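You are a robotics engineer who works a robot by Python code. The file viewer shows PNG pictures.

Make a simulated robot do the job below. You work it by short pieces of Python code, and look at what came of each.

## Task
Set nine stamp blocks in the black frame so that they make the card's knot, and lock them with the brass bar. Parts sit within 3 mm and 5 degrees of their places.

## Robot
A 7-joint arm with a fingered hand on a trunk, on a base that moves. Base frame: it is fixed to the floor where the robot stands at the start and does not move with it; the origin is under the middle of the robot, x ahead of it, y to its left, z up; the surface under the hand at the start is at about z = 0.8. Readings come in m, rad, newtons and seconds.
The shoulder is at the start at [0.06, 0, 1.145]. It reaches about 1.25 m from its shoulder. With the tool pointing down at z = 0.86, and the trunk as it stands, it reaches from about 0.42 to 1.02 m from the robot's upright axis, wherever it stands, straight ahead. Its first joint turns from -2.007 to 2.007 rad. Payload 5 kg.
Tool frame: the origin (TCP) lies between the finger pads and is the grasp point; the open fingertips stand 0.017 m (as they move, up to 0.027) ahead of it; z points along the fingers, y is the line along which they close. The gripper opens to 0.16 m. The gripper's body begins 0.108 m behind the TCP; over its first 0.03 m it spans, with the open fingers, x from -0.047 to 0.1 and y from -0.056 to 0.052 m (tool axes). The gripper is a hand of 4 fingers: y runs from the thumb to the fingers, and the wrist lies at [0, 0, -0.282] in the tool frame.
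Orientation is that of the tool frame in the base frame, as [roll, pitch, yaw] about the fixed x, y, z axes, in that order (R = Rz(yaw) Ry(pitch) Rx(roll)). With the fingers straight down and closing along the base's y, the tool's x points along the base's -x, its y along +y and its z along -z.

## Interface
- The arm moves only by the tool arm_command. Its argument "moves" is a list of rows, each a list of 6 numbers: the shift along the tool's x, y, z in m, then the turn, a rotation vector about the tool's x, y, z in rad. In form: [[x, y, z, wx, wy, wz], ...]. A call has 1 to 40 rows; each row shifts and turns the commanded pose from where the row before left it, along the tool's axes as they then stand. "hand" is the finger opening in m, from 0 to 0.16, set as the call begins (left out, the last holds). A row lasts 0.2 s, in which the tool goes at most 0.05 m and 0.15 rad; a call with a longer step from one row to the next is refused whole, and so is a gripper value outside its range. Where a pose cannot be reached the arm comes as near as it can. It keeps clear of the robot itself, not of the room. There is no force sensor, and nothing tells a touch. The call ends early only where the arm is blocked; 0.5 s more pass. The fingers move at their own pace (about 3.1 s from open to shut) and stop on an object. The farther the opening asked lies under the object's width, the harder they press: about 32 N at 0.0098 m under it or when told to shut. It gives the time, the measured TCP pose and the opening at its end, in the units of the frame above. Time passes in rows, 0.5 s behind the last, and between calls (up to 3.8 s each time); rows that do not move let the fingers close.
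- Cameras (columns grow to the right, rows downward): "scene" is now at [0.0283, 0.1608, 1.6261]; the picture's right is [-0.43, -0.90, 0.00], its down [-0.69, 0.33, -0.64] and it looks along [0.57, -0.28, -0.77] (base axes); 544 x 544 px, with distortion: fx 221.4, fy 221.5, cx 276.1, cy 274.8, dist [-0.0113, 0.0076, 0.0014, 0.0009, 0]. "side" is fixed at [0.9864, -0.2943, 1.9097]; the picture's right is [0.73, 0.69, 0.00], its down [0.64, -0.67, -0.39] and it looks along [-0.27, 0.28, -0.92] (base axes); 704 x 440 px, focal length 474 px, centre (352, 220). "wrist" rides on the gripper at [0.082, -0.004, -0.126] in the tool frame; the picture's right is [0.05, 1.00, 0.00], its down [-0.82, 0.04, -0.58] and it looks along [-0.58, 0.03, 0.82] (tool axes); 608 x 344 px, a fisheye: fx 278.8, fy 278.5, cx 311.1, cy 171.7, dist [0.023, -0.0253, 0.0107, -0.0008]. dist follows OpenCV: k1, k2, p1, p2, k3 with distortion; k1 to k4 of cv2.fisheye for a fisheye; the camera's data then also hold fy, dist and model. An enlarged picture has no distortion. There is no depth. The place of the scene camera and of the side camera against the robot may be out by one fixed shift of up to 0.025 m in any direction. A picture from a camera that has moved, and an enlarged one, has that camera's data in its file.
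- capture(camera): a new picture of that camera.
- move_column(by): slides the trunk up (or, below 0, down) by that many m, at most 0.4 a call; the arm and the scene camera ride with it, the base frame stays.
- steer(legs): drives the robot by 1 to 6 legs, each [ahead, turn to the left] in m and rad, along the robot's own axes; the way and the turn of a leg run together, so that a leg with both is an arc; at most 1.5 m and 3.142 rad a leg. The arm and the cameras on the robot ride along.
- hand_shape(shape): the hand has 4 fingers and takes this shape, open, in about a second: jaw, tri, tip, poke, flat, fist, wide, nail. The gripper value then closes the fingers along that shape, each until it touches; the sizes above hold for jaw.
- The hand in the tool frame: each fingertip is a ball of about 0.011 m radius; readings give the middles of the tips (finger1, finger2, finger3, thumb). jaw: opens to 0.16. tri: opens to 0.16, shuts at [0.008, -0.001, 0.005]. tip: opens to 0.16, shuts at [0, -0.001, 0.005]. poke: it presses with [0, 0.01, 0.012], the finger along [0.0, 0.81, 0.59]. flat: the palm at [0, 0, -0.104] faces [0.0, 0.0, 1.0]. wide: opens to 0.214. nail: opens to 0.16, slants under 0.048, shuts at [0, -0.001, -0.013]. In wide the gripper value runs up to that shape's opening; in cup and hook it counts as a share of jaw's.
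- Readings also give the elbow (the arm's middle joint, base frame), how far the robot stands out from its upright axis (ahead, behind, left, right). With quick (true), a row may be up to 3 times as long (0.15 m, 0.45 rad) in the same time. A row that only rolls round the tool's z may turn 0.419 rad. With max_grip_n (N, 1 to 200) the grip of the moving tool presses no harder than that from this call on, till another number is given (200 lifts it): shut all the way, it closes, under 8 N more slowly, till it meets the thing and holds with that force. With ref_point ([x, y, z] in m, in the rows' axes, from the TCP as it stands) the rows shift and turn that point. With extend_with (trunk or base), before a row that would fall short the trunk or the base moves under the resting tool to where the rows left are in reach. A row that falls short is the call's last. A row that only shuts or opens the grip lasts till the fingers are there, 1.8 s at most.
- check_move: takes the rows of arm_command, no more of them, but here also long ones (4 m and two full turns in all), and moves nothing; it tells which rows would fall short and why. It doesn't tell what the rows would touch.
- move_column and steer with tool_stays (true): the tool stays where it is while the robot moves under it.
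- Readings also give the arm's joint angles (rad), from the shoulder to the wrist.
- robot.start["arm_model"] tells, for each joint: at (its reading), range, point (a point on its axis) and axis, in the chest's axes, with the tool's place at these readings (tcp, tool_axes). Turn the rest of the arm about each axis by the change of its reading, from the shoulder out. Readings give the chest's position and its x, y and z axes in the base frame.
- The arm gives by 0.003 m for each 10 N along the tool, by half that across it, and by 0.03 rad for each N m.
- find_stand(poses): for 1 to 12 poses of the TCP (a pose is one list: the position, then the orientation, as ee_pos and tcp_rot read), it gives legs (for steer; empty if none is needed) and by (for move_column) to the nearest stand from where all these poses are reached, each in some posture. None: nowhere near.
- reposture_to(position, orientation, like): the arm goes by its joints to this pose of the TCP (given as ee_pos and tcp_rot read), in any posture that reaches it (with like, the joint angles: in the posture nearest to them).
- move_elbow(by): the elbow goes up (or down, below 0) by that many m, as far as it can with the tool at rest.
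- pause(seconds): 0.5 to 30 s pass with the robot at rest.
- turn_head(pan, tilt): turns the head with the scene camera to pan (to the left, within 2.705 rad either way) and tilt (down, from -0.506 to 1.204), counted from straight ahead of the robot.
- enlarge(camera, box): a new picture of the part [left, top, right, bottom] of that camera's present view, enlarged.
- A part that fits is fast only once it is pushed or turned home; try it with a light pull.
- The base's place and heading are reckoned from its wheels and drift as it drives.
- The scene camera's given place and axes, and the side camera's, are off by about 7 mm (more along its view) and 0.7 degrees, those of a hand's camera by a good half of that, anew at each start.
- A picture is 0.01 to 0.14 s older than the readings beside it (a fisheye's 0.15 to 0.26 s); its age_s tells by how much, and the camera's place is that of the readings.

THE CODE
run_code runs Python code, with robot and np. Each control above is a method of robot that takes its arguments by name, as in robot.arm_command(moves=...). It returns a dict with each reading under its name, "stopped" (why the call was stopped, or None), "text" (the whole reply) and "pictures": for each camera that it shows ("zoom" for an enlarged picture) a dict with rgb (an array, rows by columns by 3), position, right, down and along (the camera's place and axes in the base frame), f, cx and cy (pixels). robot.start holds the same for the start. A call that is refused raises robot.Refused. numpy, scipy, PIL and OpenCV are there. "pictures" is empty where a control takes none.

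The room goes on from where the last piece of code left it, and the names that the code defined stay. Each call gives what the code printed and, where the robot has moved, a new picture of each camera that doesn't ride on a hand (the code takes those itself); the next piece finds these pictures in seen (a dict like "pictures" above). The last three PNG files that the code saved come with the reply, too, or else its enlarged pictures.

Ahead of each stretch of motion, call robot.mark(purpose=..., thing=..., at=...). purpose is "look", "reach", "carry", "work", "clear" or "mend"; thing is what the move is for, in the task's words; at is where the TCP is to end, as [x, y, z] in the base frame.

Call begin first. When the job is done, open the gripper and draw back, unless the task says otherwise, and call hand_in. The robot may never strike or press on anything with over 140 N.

Request:
begin()

```text
The code runs in /workdir/runs/start0.
clock: 0.0
ee_pos: [0.6891, -0.038, 1.0411]
tcp_rot: [-3.141, 0.0, -3.14]
grip_width: 0.16
shape: jaw
fingertips: [[0.0298, 0.0902, 0.0064], [0.0004, 0.0902, 0.0075], [-0.0301, 0.0903, 0.0072], [0.0007, -0.0922, 0.0046]]
joint angles: [0.375, 0.456, 0.4, 1.827, -0.22, 0.902, -1.445]
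elbow: [0.3062, -0.0772, 1.5767]
trunk travel left (down, up): [-0.5, 0.49]
robot x, y, heading: [0.0026, -0.0042, 0.003]
stands out: [0.748, 0.31, 0.35, 0.35]
chest position: [0.0009, 0.0004, 1.1446]
chest axes: [[1.0, 0.0, -0.0001], [0.0, 1.0, 0.0], [0.0001, 0.0, 1.0]]
head pan, tilt: [-0.449, 0.878]
at 0 s; pictures: scene, side
```

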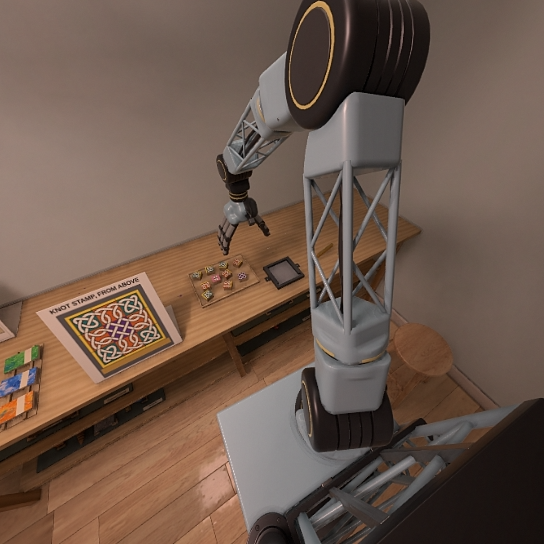

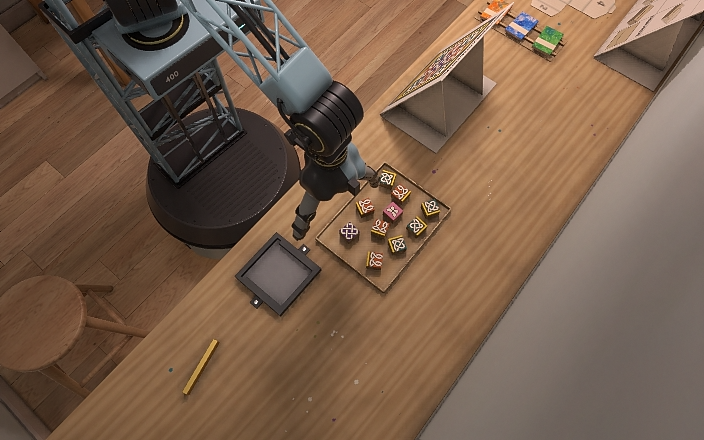

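```python
from PIL import Image
import cv2
def save(p,name,scale=1):
    im=Image.fromarray(np.asarray(p['rgb']).astype(np.uint8))
    if scale!=1: im=im.resize((int(im.width*scale),int(im.height*scale)),Image.LANCZOS)
    im.save(name)
def info(p): return {k:(v if k!='rgb' else np.asarray(v).shape) for k,v in p.items()}
z1=robot.enlarge(camera='scene',box=[35,265,185,385])['pictures']['zoom']
z2=robot.enlarge(camera='side',box=[320,160,455,295])['pictures']['zoom']
z3=robot.enlarge(camera='side',box=[225,222,330,327])['pictures']['zoom']
for i,z in enumerate([z1,z2,z3]):
    print(info(z)); save(z,f'z{i}.png')
print({k:v for k,v in robot.start.items() if k!='pictures'})
print({k:info(v) for k,v in robot.start['pictures'].items()})
```

```text
{'position': array([0.0283, 0.1608, 1.6261]), 'right': array([-4.340e-01, -9.009e-01,  1.000e-04]), 'down': array([-0.6937,  0.3341, -0.6381]), 'along': array([ 0.5749, -0.277 , -0.77  ]), 'f': 797.0, 'cx': 872.9, 'cy': 91.7, 'age_s': 0.021, 'rgb': (544, 544, 3)}
{'position': array([ 0.9864, -0.2943,  1.9097]), 'right': array([0.7252, 0.6885, 0.    ]), 'down': array([ 0.6354, -0.6693, -0.3851]), 'along': array([-0.2651,  0.2793, -0.9229]), 'f': 1545.1, 'cx': 236.3, 'cy': 195.6, 'age_s': 0.05, 'rgb': (440, 704, 3)}
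{'position': array([ 0.9864, -0.2943,  1.9097]), 'right': array([0.7252, 0.6885, 0.    ]), 'down': array([ 0.6354, -0.6693, -0.3851]), 'along': array([-0.2651,  0.2793, -0.9229]), 'f': 1986.6, 'cx': 664.2, 'cy': -8.4, 'age_s': 0.05, 'rgb': (440, 704, 3)}
{'stopped': None, 'text': 'clock: 0.0\nee_pos: [0.6891, -0.038, 1.0411]\ntcp_rot: [-3.141, 0.0, -3.14]\ngrip_width: 0.16\nshape: jaw\nfingertips: [[0.0298, 0.0902, 0.0064], [0.0004, 0.0902, 0.0075], [-0.0301, 0.0903, 0.0072], [0.0007, -0.0922, 0.0046]]\njoint angles: [0.375, 0.456, 0.4, 1.827, -0.22, 0.902, -1.445]\nelbow: [0.3062, -0.0772, 1.5767]\ntrunk travel left (down, up): [-0.5, 0.49]\nrobot x, y, heading: [0.0026, -0.0042, 0.003]\nstands out: [0.748, 0.31, 0.35, 0.35]\nchest position: [0.0009, 0.0004, 1.1446]\nchest axes: [[1.0, 0.0, -0.0001], [0.0, 1.0, 0.0], [0.0001, 0.0, 1.0]]\nhead pan, tilt: [-0.449, 0.878]', 'clock': 0.0, 'ee_pos': [0.6891, -0.038, 1.0411], 'tcp_rot': [-3.141, 0.0, -3.14], 'grip_width': 0.16, 'shape': 'jaw', 'fingertips': [[0.0298, 0.0902, 0.0064], [0.0004, 0.0902, 0.0075], [-0.0301, 0.0903, 0.0072], [0.0007, -0.0922, 0.0046]], 'joint angles': [0.375, 0.456, 0.4, 1.827, -0.22, 0.902, -1.445], 'elbow': [0.3062, -0.0772, 1.5767], 'trunk travel left (down, up)': [-0.5, 0.49], 'robot x, y, heading': [0.0026, -0.0042, 0.003], 'stands out': [0.748, 0.31, 0.35, 0.35], 'chest position': [0.0009, 0.0004, 1.1446], 'chest axes': [[1.0, 0.0, -0.0001], [0.0, 1.0, 0.0], [0.0001, 0.0, 1.0]], 'head pan, tilt': [-0.449, 0.878], 'arm_model': {'at': [0.3749, 0.45536, 0.40055, 1.82666, -0.21904, 0.90268, -1.44548], 'range': [[-1.95477, 1.95477], [-0.31416, 2.70526], [-2.56563, 2.56563], [0.03491, 2.56563], [-2.86234, 2.86234], [-2.00713, 2.00713], [-3.00197, 3.00197]], 'point': [[0.0599, 0.0, -0.0999], [0.0599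, 0.0, 0.0001], [0.1212, -0.0242, 0.1346], [0.3036, -0.0778, 0.4309], [0.4455, -0.0694, 0.3728], [0.6897, -0.0384, 0.1788], [0.6897, -0.0383, 0.1088]], 'axis': [[0.0001, 0.0, -1.0], [0.3662, 0.9305, 0.0001], [0.4092, -0.1611, 0.8981], [0.0113, 0.9851, 0.1715], [0.7791, 0.0988, -0.6191], [-0.1252, 0.9921, 0.0008], [0.0004, 0.0009, -1.0]], 'slides': [False, False, False, False, False, False, False], 'tcp': [0.6898, -0.0381, -0.103], 'tool_axes': [[-1.0, -0.0001, -0.0004], [-0.0001, 1.0, 0.0009], [0.0004, 0.0009, -1.0]]}}
{'scene': {'position': array([0.0283, 0.1608, 1.6261]), 'right': array([-4.340e-01, -9.009e-01,  1.000e-04]), 'down': array([-0.6937,  0.3341, -0.6381]), 'along': array([ 0.5749, -0.277 , -0.77  ]), 'f': 221.4, 'cx': 276.1, 'cy': 274.8, 'fy': 221.5, 'dist': array([-0.0113,  0.0076,  0.0014,  0.0009,  0.    ]), 'model': 'radial', 'age_s': 0.021, 'rgb': (544, 544, 3)}, 'wrist': {'position': array([ 0.6102, -0.0434,  1.1667]), 'right': array([-0.0526,  0.9987,  0.001 ]), 'down': array([0.8142, 0.0423, 0.5791]), 'along': array([ 0.5783,  0.0313, -0.8152]), 'f': 278.8, 'cx': 311.1, 'cy': 171.7, 'fy': 278.5, 'dist': array([ 0.023 , -0.0253,  0.0107, -0.0008]), 'model': 'fisheye', 'age_s': 0.251, 'rgb': (344, 608, 3)}, 'side': {'position': array([ 0.9864, -0.2943,  1.9097]), 'right': array([0.7252, 0.6885, 0.    ]), 'down': array([ 0.6354, -0.6693, -0.3851]), 'along': array([-0.2651,  0.2793, -0.9229]), 'f': 474.1, 'cx': 352.0, 'cy': 220.0, 'age_s': 0.05, 'rgb': (440, 704, 3)}}
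at 0 s; pictures: z0.png, z1.png, z2.png
```

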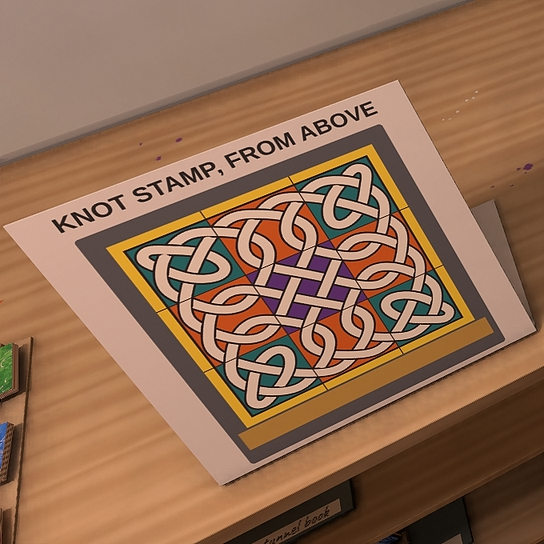

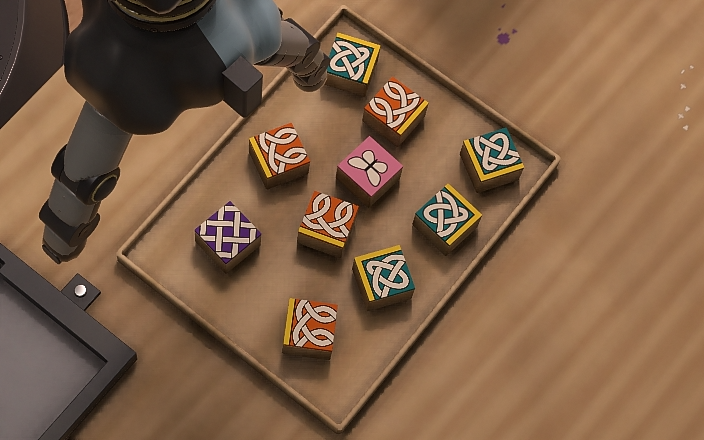

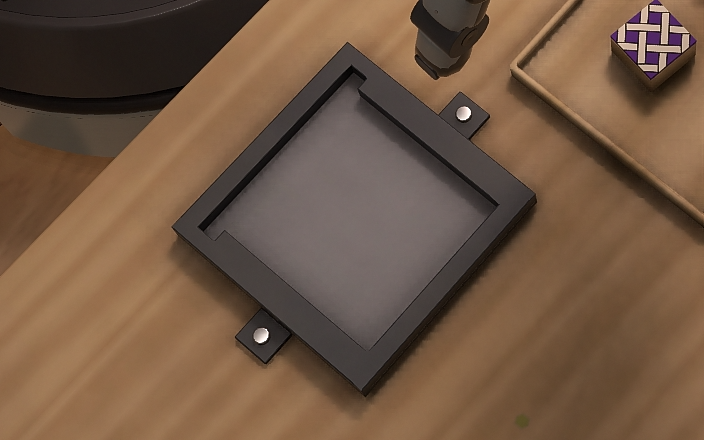

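```python
zc=robot.enlarge(camera='scene',box=[52,282,175,385])['pictures']['zoom']
zb=robot.enlarge(camera='side',box=[145,330,255,403])['pictures']['zoom']
w0=robot.capture(camera='wrist')['pictures']['wrist']
save(zc,'z0.png',2);save(zb,'z1.png');save(w0,'z2.png',2)
print(info(zc),info(zb),info(w0))
```

```text
{'position': array([0.0283, 0.1608, 1.6261]), 'right': array([-4.340e-01, -9.009e-01,  1.000e-04]), 'down': array([-0.6937,  0.3341, -0.6381]), 'along': array([ 0.5749, -0.277 , -0.77  ]), 'f': 970.8, 'cx': 988.6, 'cy': 14.8, 'age_s': 0.021, 'rgb': (544, 544, 3)} {'position': array([ 0.9864, -0.2943,  1.9097]), 'right': array([0.7252, 0.6885, 0.    ]), 'down': array([ 0.6354, -0.6693, -0.3851]), 'along': array([-0.2651,  0.2793, -0.9229]), 'f': 2857.4, 'cx': 1268.2, 'cy': -663.0, 'age_s': 0.05, 'rgb': (440, 704, 3)} {'position': array([ 0.6102, -0.0434,  1.1667]), 'right': array([-0.0526,  0.9987,  0.001 ]), 'down': array([0.8142, 0.0423, 0.5791]), 'along': array([ 0.5783,  0.0313, -0.8152]), 'f': 278.8, 'cx': 311.1, 'cy': 171.7, 'fy': 278.5, 'dist': array([ 0.023 , -0.0253,  0.0107, -0.0008]), 'model': 'fisheye', 'age_s': 0.251, 'rgb': (344, 608, 3)}
at 0 s; pictures: z0.png, z1.png, z2.png
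```

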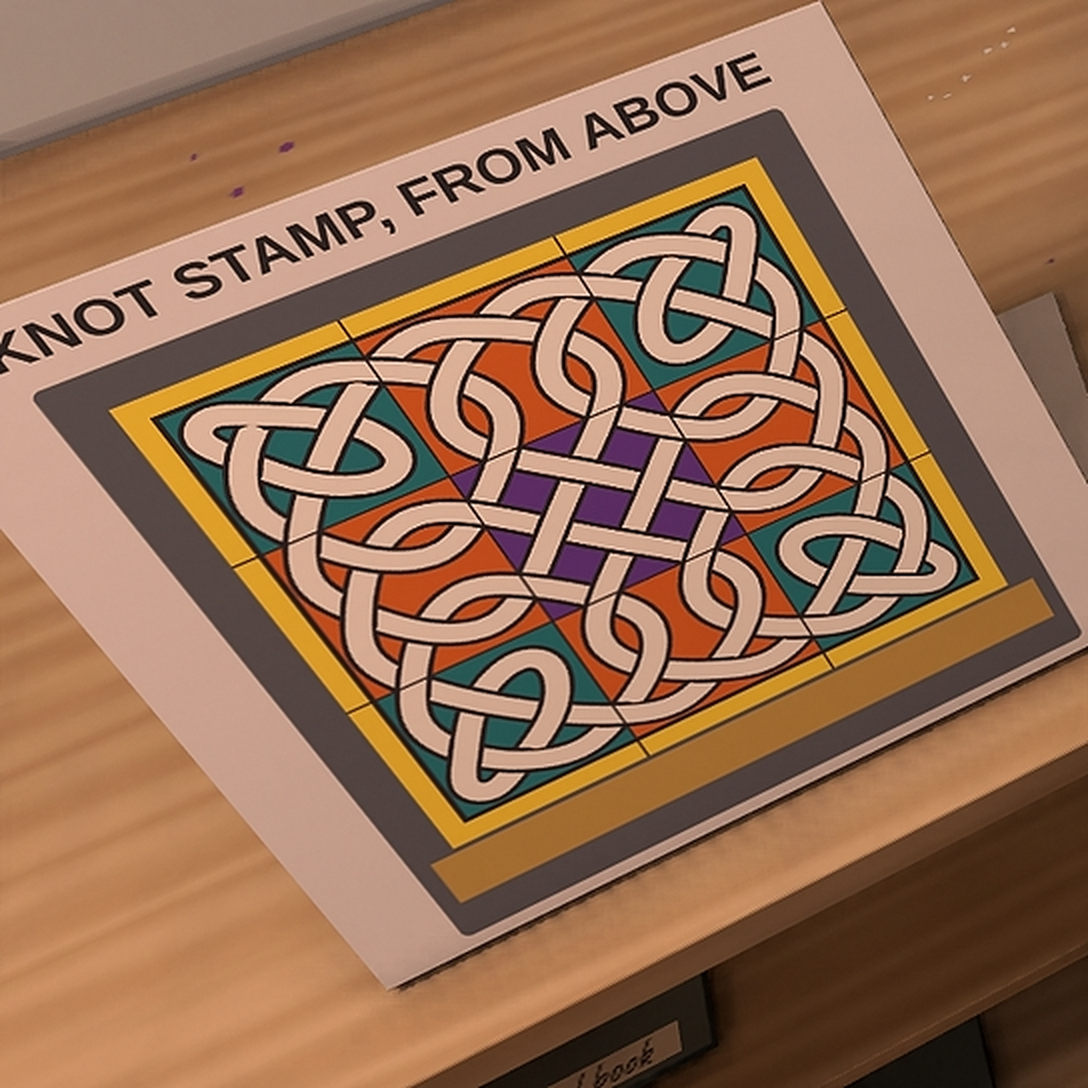

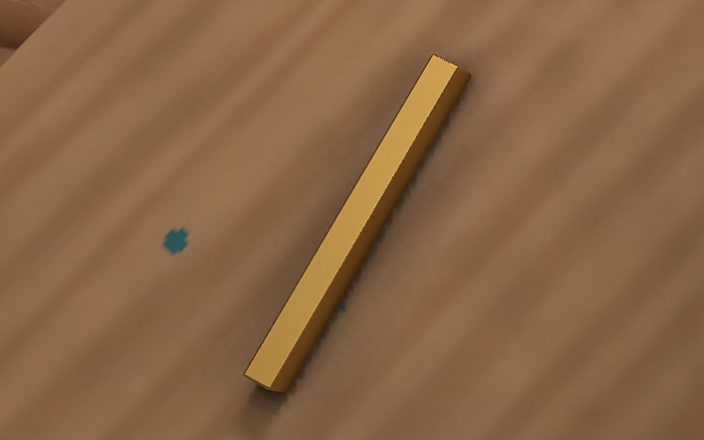

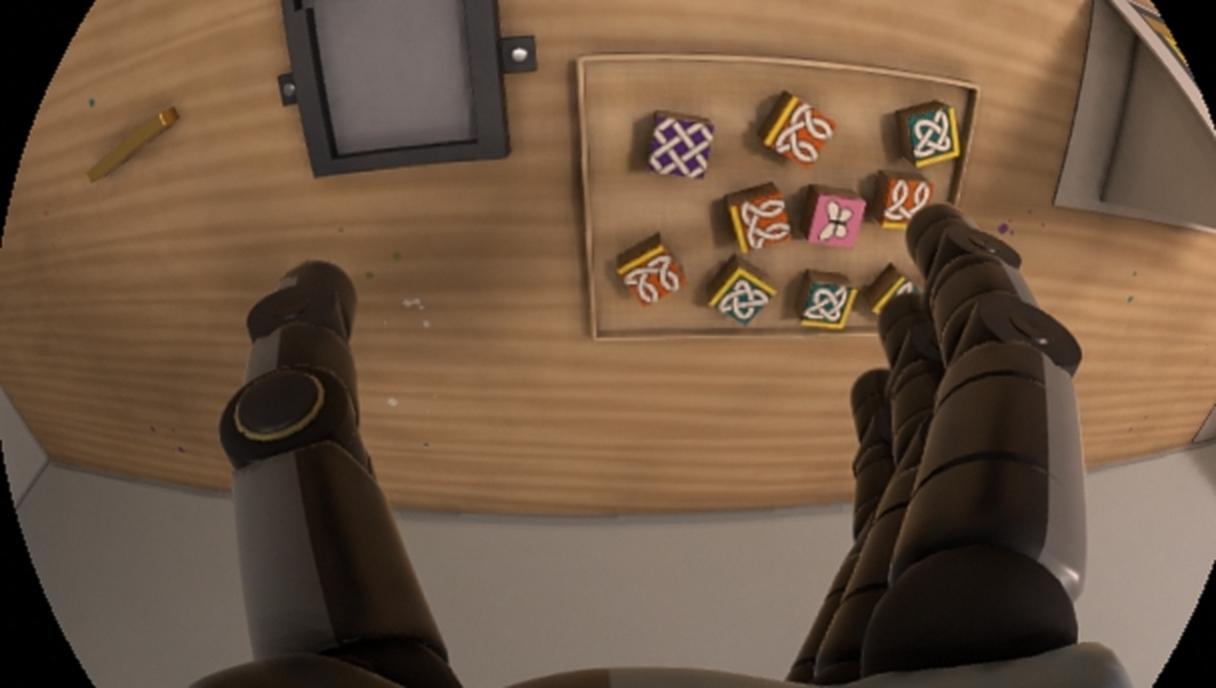

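```python
def zoom(cam,box): return robot.enlarge(camera=cam,box=box)['pictures']['zoom']
def proj(p,X):
    X=np.atleast_2d(np.asarray(X,float))-p['position']
    R=np.array([p['right'],p['down'],p['along']])
    c=X@R.T
    x=c[:,0]/c[:,2];y=c[:,1]/c[:,2]
    if p.get('model')=='fisheye':
        r=np.hypot(c[:,0],c[:,1]);th=np.arctan2(r,c[:,2]);k=p['dist']
        td=th*(1+k[0]*th**2+k[1]*th**4+k[2]*th**6+k[3]*th**8)
        x=c[:,0]/np.maximum(r,1e-12)*td;y=c[:,1]/np.maximum(r,1e-12)*td
    elif p.get('model')=='radial':
        k1,k2,p1,p2,k3=p['dist'];r2=x*x+y*y;s=1+k1*r2+k2*r2**2+k3*r2**3
        x,y=x*s+2*p1*x*y+p2*(r2+2*x*x),y*s+p1*(r2+2*y*y)+2*p2*x*y
    return np.c_[p['f']*x+p['cx'],p.get('fy',p['f'])*y+p['cy']]
def ray(p,uv):
    uv=np.atleast_2d(np.asarray(uv,float))
    x=(uv[:,0]-p['cx'])/p['f'];y=(uv[:,1]-p['cy'])/p.get('fy',p['f'])
    if p.get('model')=='fisheye':
        td=np.hypot(x,y);th=td.copy();k=p['dist']
        for _ in range(30): th=td/(1+k[0]*th**2+k[1]*th**4+k[2]*th**6+k[3]*th**8)
        c=np.c_[np.sin(th)*x/np.maximum(td,1e-12),np.sin(th)*y/np.maximum(td,1e-12),np.cos(th)]
    elif p.get('model')=='radial':
        u=cv2.undistortPoints(np.c_[x,y].reshape(-1,1,2),np.eye(3),np.array(p['dist'])).reshape(-1,2)
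        c=np.c_[u,np.ones(len(u))]
    else: c=np.c_[x,y,np.ones(len(x))]
    R=np.array([p['right'],p['down'],p['along']])
    d=c@R
    return d/np.linalg.norm(d,axis=1)[:,None]
def onz(p,uv,z):
    d=ray(p,uv);t=(z-p['position'][2])/d[:,2]
    return p['position']+d*t[:,None]
def tri(obs):
    A=np.zeros((3,3));b=np.zeros(3)
    for p,uv in obs:
        d=ray(p,uv)[0];M=np.eye(3)-np.outer(d,d);A+=M;b+=M@p['position']
    X=np.linalg.solve(A,b)
    return X,[np.linalg.norm(np.cross(X-p['position'],ray(p,uv)[0])) for p,uv in obs]
def ortho(p,x0,x1,y0,y1,z,res=0.0003):
    # picture up = +x, picture left = +y
    xs=np.arange(x1,x0,-res);ys=np.arange(y1,y0,-res)
    XX,YY=np.meshgrid(xs,ys,indexing='ij')
    uv=proj(p,np.c_[XX.ravel(),YY.ravel(),np.full(XX.size,z)])
    return cv2.remap(np.asarray(p['rgb']).astype(np.uint8),uv[:,0].reshape(XX.shape).astype(np.float32),uv[:,1].reshape(XX.shape).astype(np.float32),cv2.INTER_CUBIC)
sc_tray=zoom('scene',[180,240,270,330]); sc_fr=zoom('scene',[238,228,328,318])
wr_tray=zoom('wrist',[280,20,500,180]); 
for i,z in enumerate([sc_tray,sc_fr,wr_tray]): print(info(z)); save(z,f'z{i}.png',2)
sd_tray=z2; sd_fr=z3; sd_bar=zb
```

```text
{'position': array([0.0283, 0.1608, 1.6261]), 'right': array([-4.340e-01, -9.009e-01,  1.000e-04]), 'down': array([-0.6937,  0.3341, -0.6381]), 'along': array([ 0.5749, -0.277 , -0.77  ]), 'f': 1333.6, 'cx': 580.9, 'cy': 210.9, 'age_s': 0.021, 'rgb': (544, 544, 3)}
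{'position': array([0.0283, 0.1608, 1.6261]), 'right': array([-4.340e-01, -9.009e-01,  1.000e-04]), 'down': array([-0.6937,  0.3341, -0.6381]), 'along': array([ 0.5749, -0.277 , -0.77  ]), 'f': 1336.1, 'cx': 230.2, 'cy': 283.3, 'age_s': 0.021, 'rgb': (544, 544, 3)}
{'position': array([ 0.6102, -0.0434,  1.1667]), 'right': array([-0.0526,  0.9987,  0.001 ]), 'down': array([0.8142, 0.0423, 0.5791]), 'along': array([ 0.5783,  0.0313, -0.8152]), 'f': 587.6, 'cx': 72.6, 'cy': 508.7, 'age_s': 0.251, 'rgb': (608, 608, 3)}
at 0 s; pictures: z0.png, z1.png, z2.png
```

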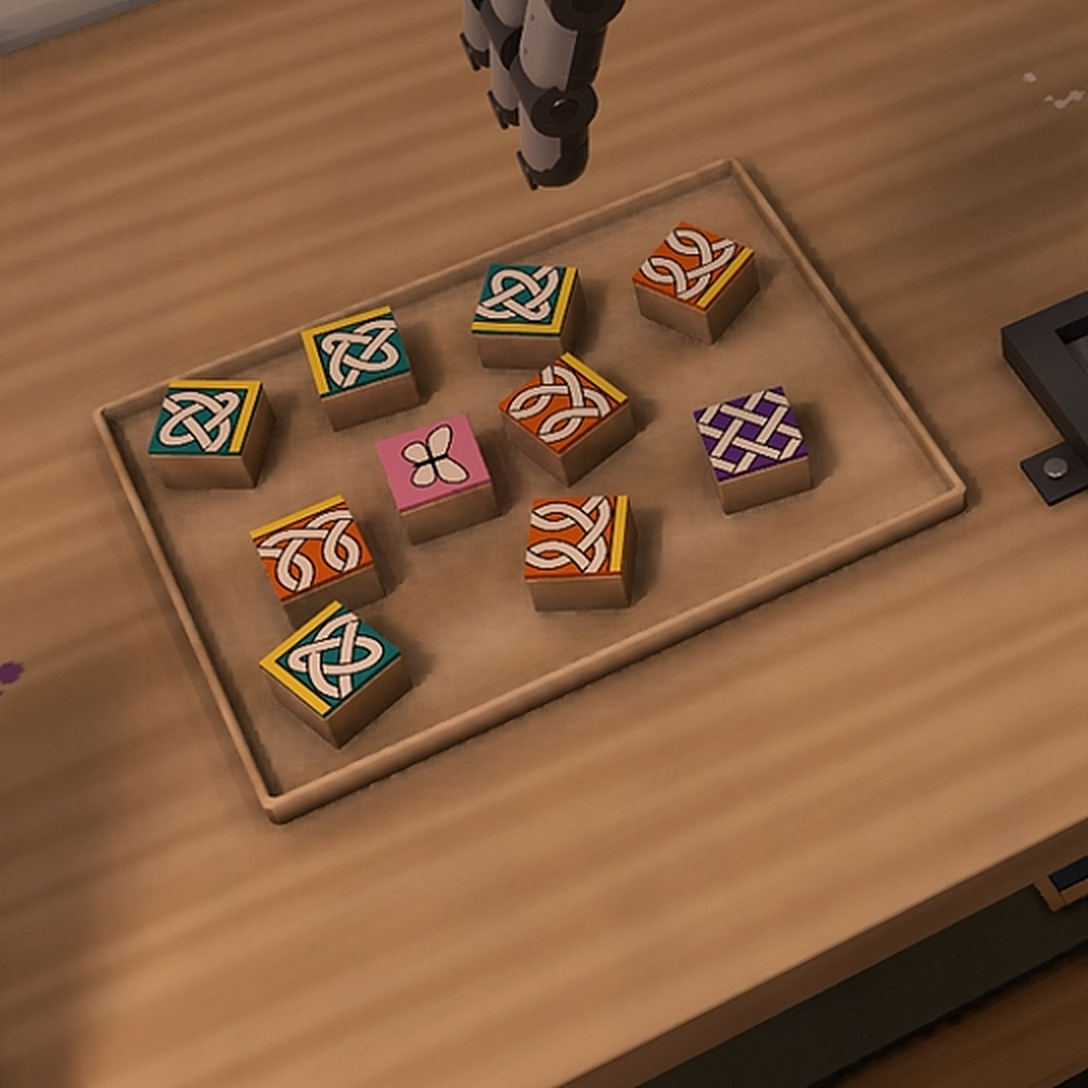

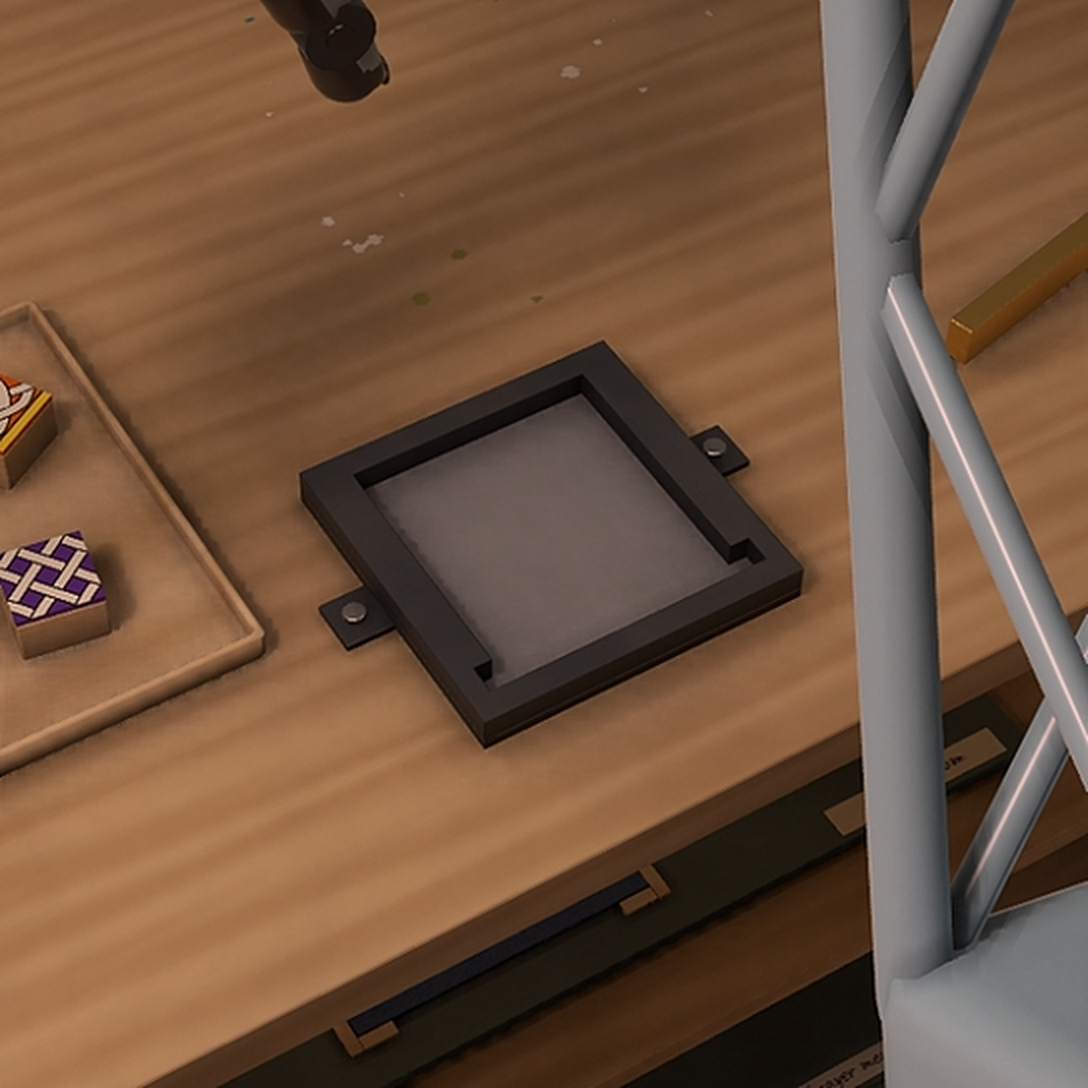

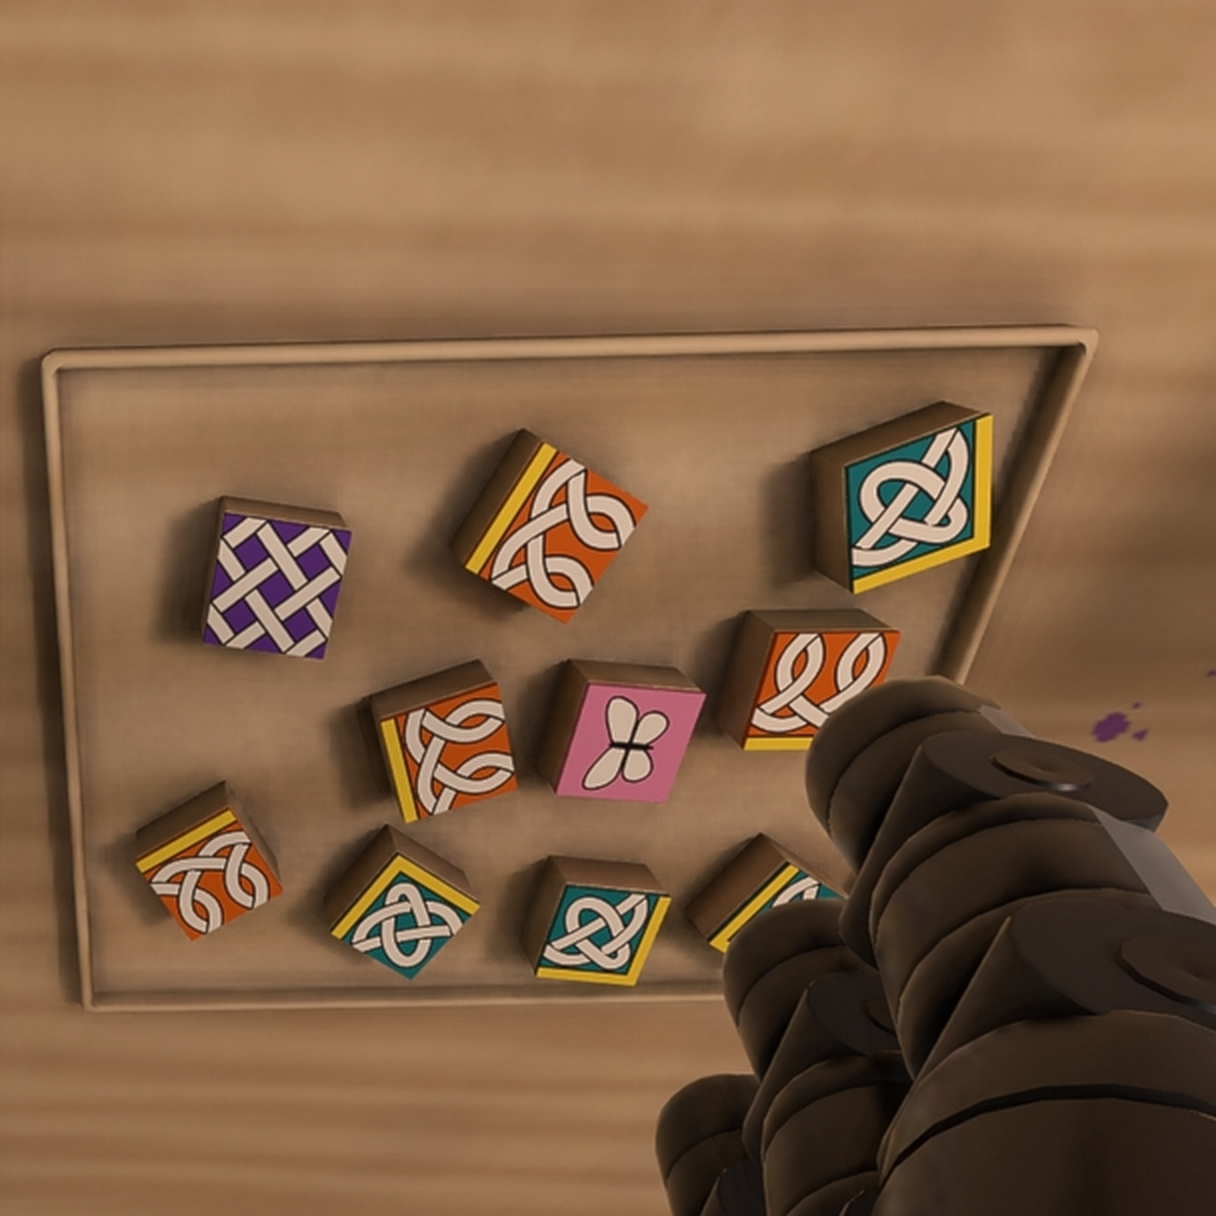

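```python
sd_a=zoom('side',[328,205,445,278]); sd_b=zoom('side',[338,163,455,236])
sd_f1=zoom('side',[222,228,339,301]); sd_f2=zoom('side',[222,250,339,323])
save(sd_a,'z0.png',2);save(sd_b,'z1.png',2);save(sd_fr,'z2.png',2)
h=lambda u,v:((u-0.5)/2,(v-0.5)/2)
for a,b,c in [((693,407),(227,264),(204,641)),((783,386),(194,232),(204,641))]:
    print(tri([(sc_tray,h(*a)),(sd_tray,b)]))
```

```text
(array([0.71195145, 0.01326127, 0.81412042]), [np.float64(0.0221617172390473), np.float64(0.022161717239047432)])
(array([ 0.68268261, -0.00547542,  0.84877082]), [np.float64(0.010795730851215891), np.float64(0.010795730851215934)])
at 0 s; pictures: z0.png, z1.png, z2.png
```

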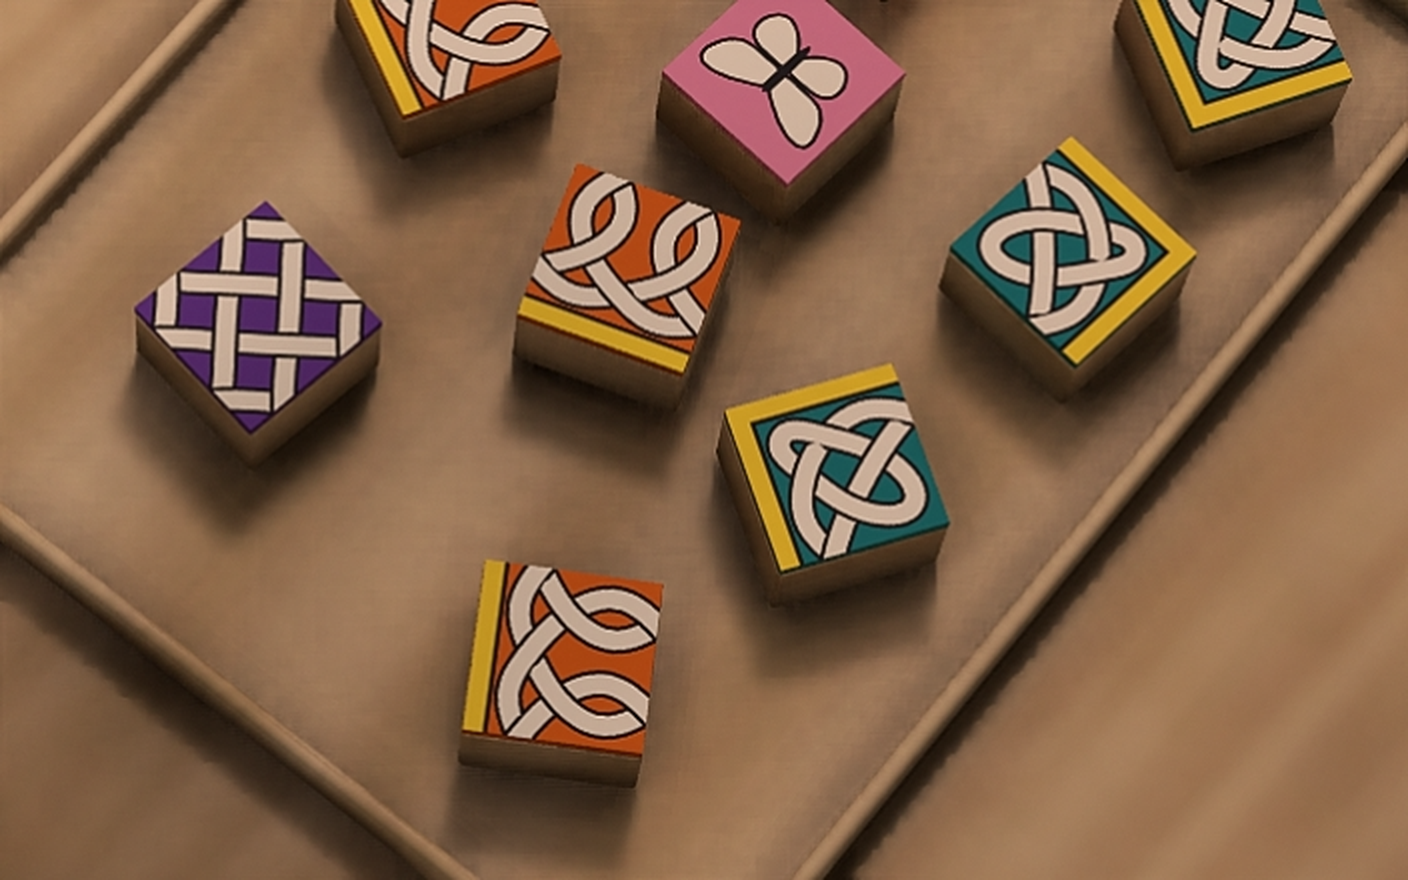

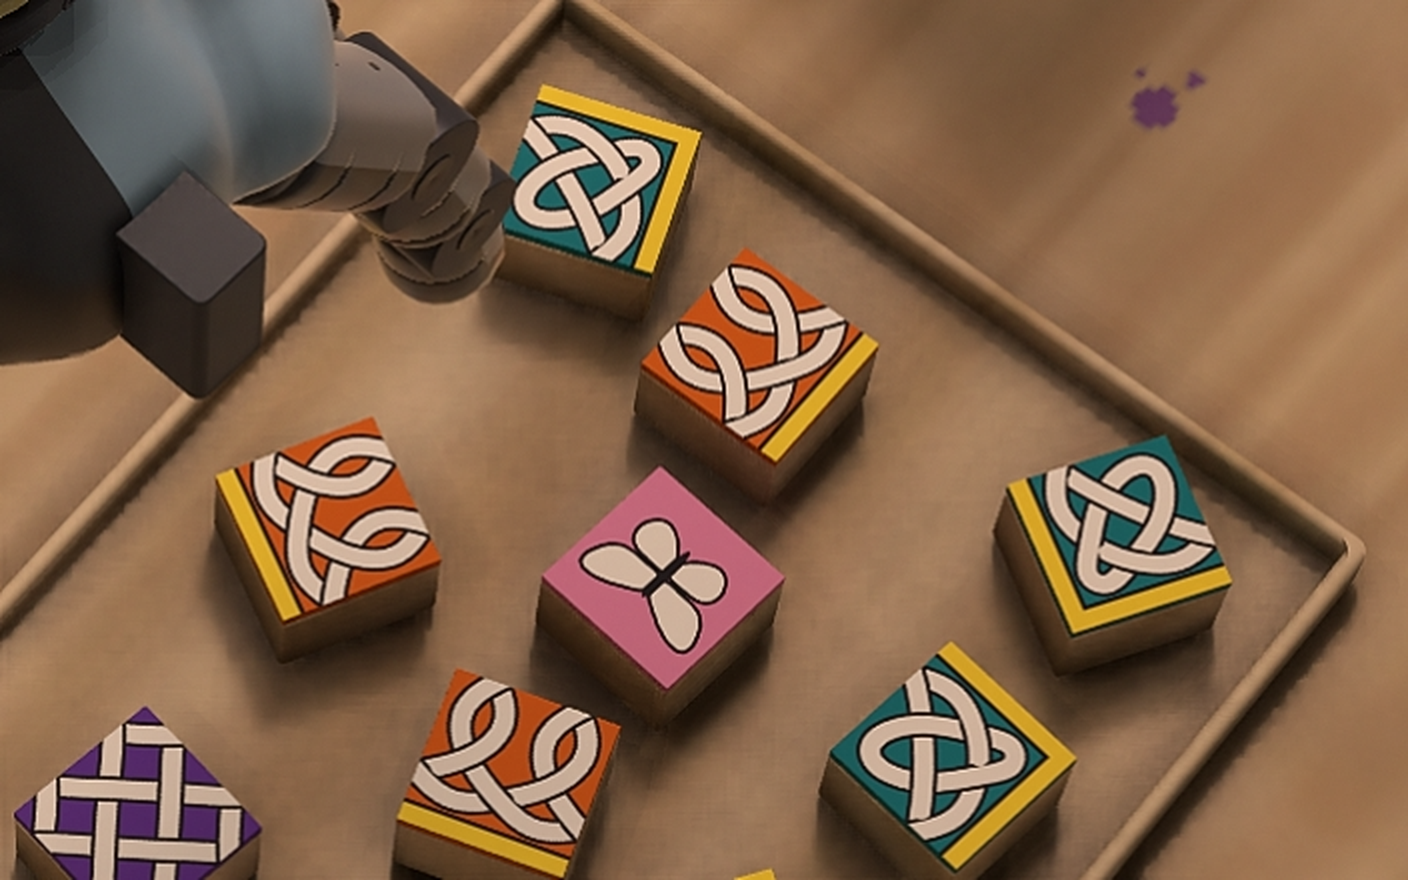

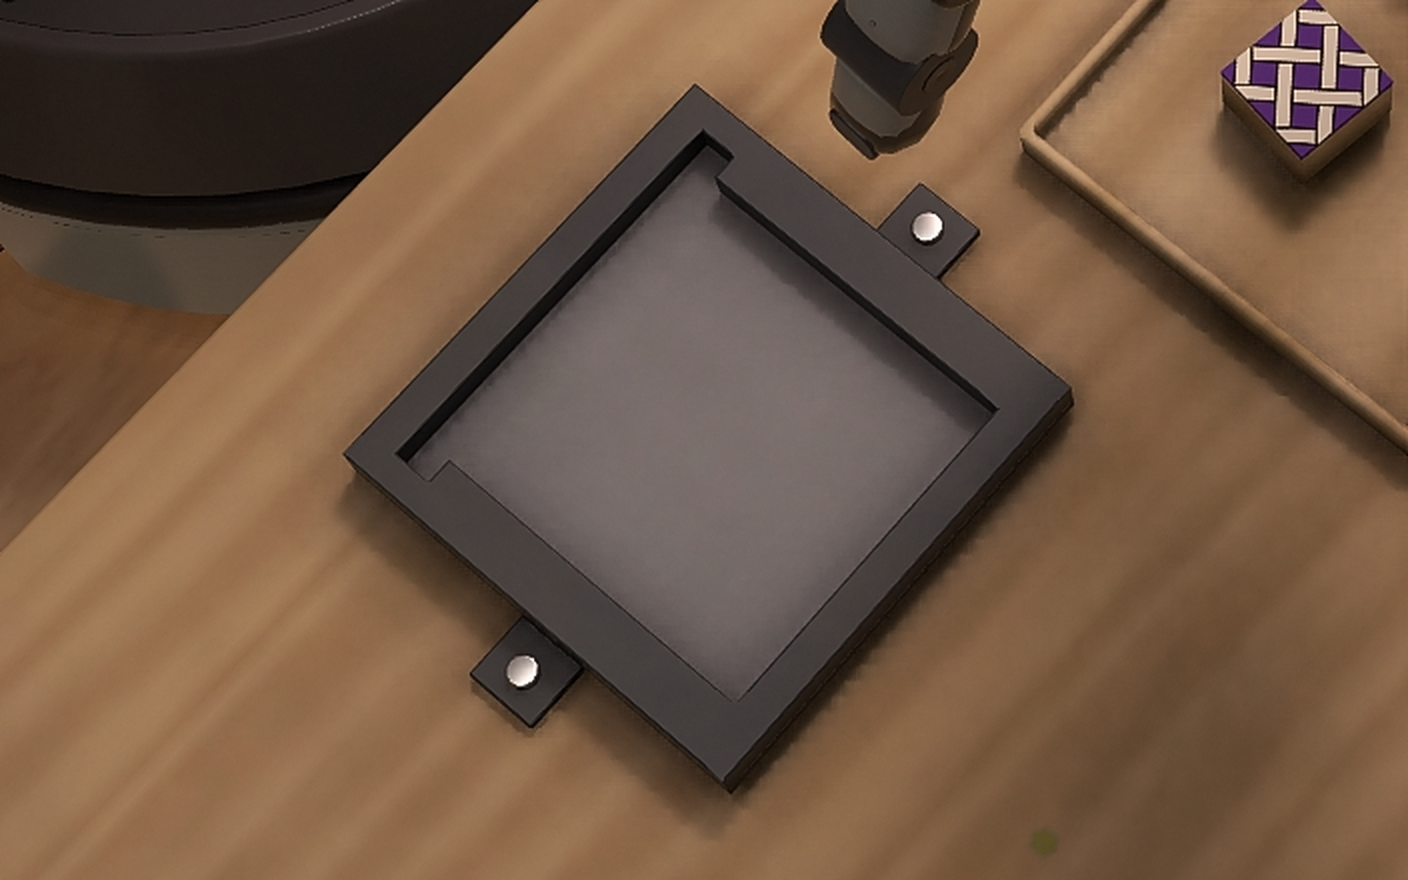

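```python
wr_fr=zoom('wrist',[130,0,280,100]); save(wr_fr,'z2.png',2); print(info(wr_fr))
C={}
C['sc_tray']=dict(T1=[(564,335),(579,266),(489,264),(471,332)],T2=[(301,327),(322,398),(413,373),(389,306)],T3=[(263,380),(171,380),(148,454),(241,455)],T4=[(259,663),(328,718),(402,651),(336,600)],
 O1=[(707,308),(755,250),(683,221),(633,272)],O2=[(629,396),(566,352),(499,407),(561,454)],O3=[(622,573),(628,495),(531,496),(523,576)],O4=[(341,495),(249,534),(279,602),(375,562)],
 P=[(717,481),(809,457),(783,386),(693,407)],K=[(399,513),(492,482),(466,414),(375,439)])
C['sd_a']=dict(T1=[(721,411),(779,573),(949,524),(893,363)],T2=[(1197,254),(1071,136),(950,246),(1074,368)],O1=[(486,560),(462,731),(641,755),(664,582)],O2=[(517,316),(685,376),(741,218),(579,163)],P=[(266,201),(135,308),(251,433),(382,323)])
C['sd_b']=dict(T3=[(1072,636),(1232,585),(1166,434),(1005,485)],T4=[(702,131),(542,84),(495,227),(654,275)],O3=[(215,475),(283,623),(440,560),(373,417)],O4=[(775,464),(879,344),(746,248),(640,364)],K=[(661,465),(541,577),(665,690),(785,578)])
C['wr_tray']=dict(P=[(352,530),(223,513),(204,641),(324,659)],O1=[(238,820),(143,873),(192,941),(284,889)],O2=[(380,722),(404,823),(518,788),(497,682)],O3=[(544,443),(465,567),(568,623),(648,508)],O4=[(743,750),None,(901,631),(777,632)],
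 T1=[(398,852),(331,931),(412,979),(481,905)],T2=[(636,985),(671,896),(566,884),(535,977)],T4=[(989,545),(993,414),(845,466),(853,594)],K=[(706,694),(587,683),(555,795),(667,802)])
N=200
dst=np.float32([[0,N],[N,N],[N,0],[0,0]])
tiles={}
for im in ['sd_a','sd_b']:
    for k,v in C[im].items():
        H=cv2.getPerspectiveTransform(np.float32([h(*q) for q in v]),dst)
        tiles[k]=cv2.warpPerspective(np.asarray(globals()[im]['rgb']).astype(np.uint8),H,(N,N),flags=cv2.INTER_CUBIC)
pad=lambda a:np.pad(a,((4,4),(4,4),(0,0)))
sheet=np.vstack([np.hstack([pad(tiles[k]) for k in ['T1','T2','T3','T4']]),np.hstack([pad(tiles[k]) for k in ['O1','O2','O3','O4']]),np.hstack([pad(np.rot90(tiles['P'],i)) for i in range(4)])])
Image.fromarray(sheet).save('z0.png')
H=cv2.getPerspectiveTransform(np.float32([h(*q) for q in [(455,848),(1008,586),(755,156),(108,408)]]),np.float32([[100,850],[850,850],[850,100],[100,100]]))
Image.fromarray(cv2.warpPerspective(np.asarray(zc['rgb']).astype(np.uint8),H,(950,1050),flags=cv2.INTER_CUBIC)).save('z1.png')
```

```text
{'position': array([ 0.6102, -0.0434,  1.1667]), 'right': array([-0.0526,  0.9987,  0.001 ]), 'down': array([0.8142, 0.0423, 0.5791]), 'along': array([ 0.5783,  0.0313, -0.8152]), 'f': 780.2, 'cx': 697.3, 'cy': 737.8, 'age_s': 0.251, 'rgb': (608, 608, 3)}
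at 0 s; pictures: z2.png, z0.png, z1.png
```

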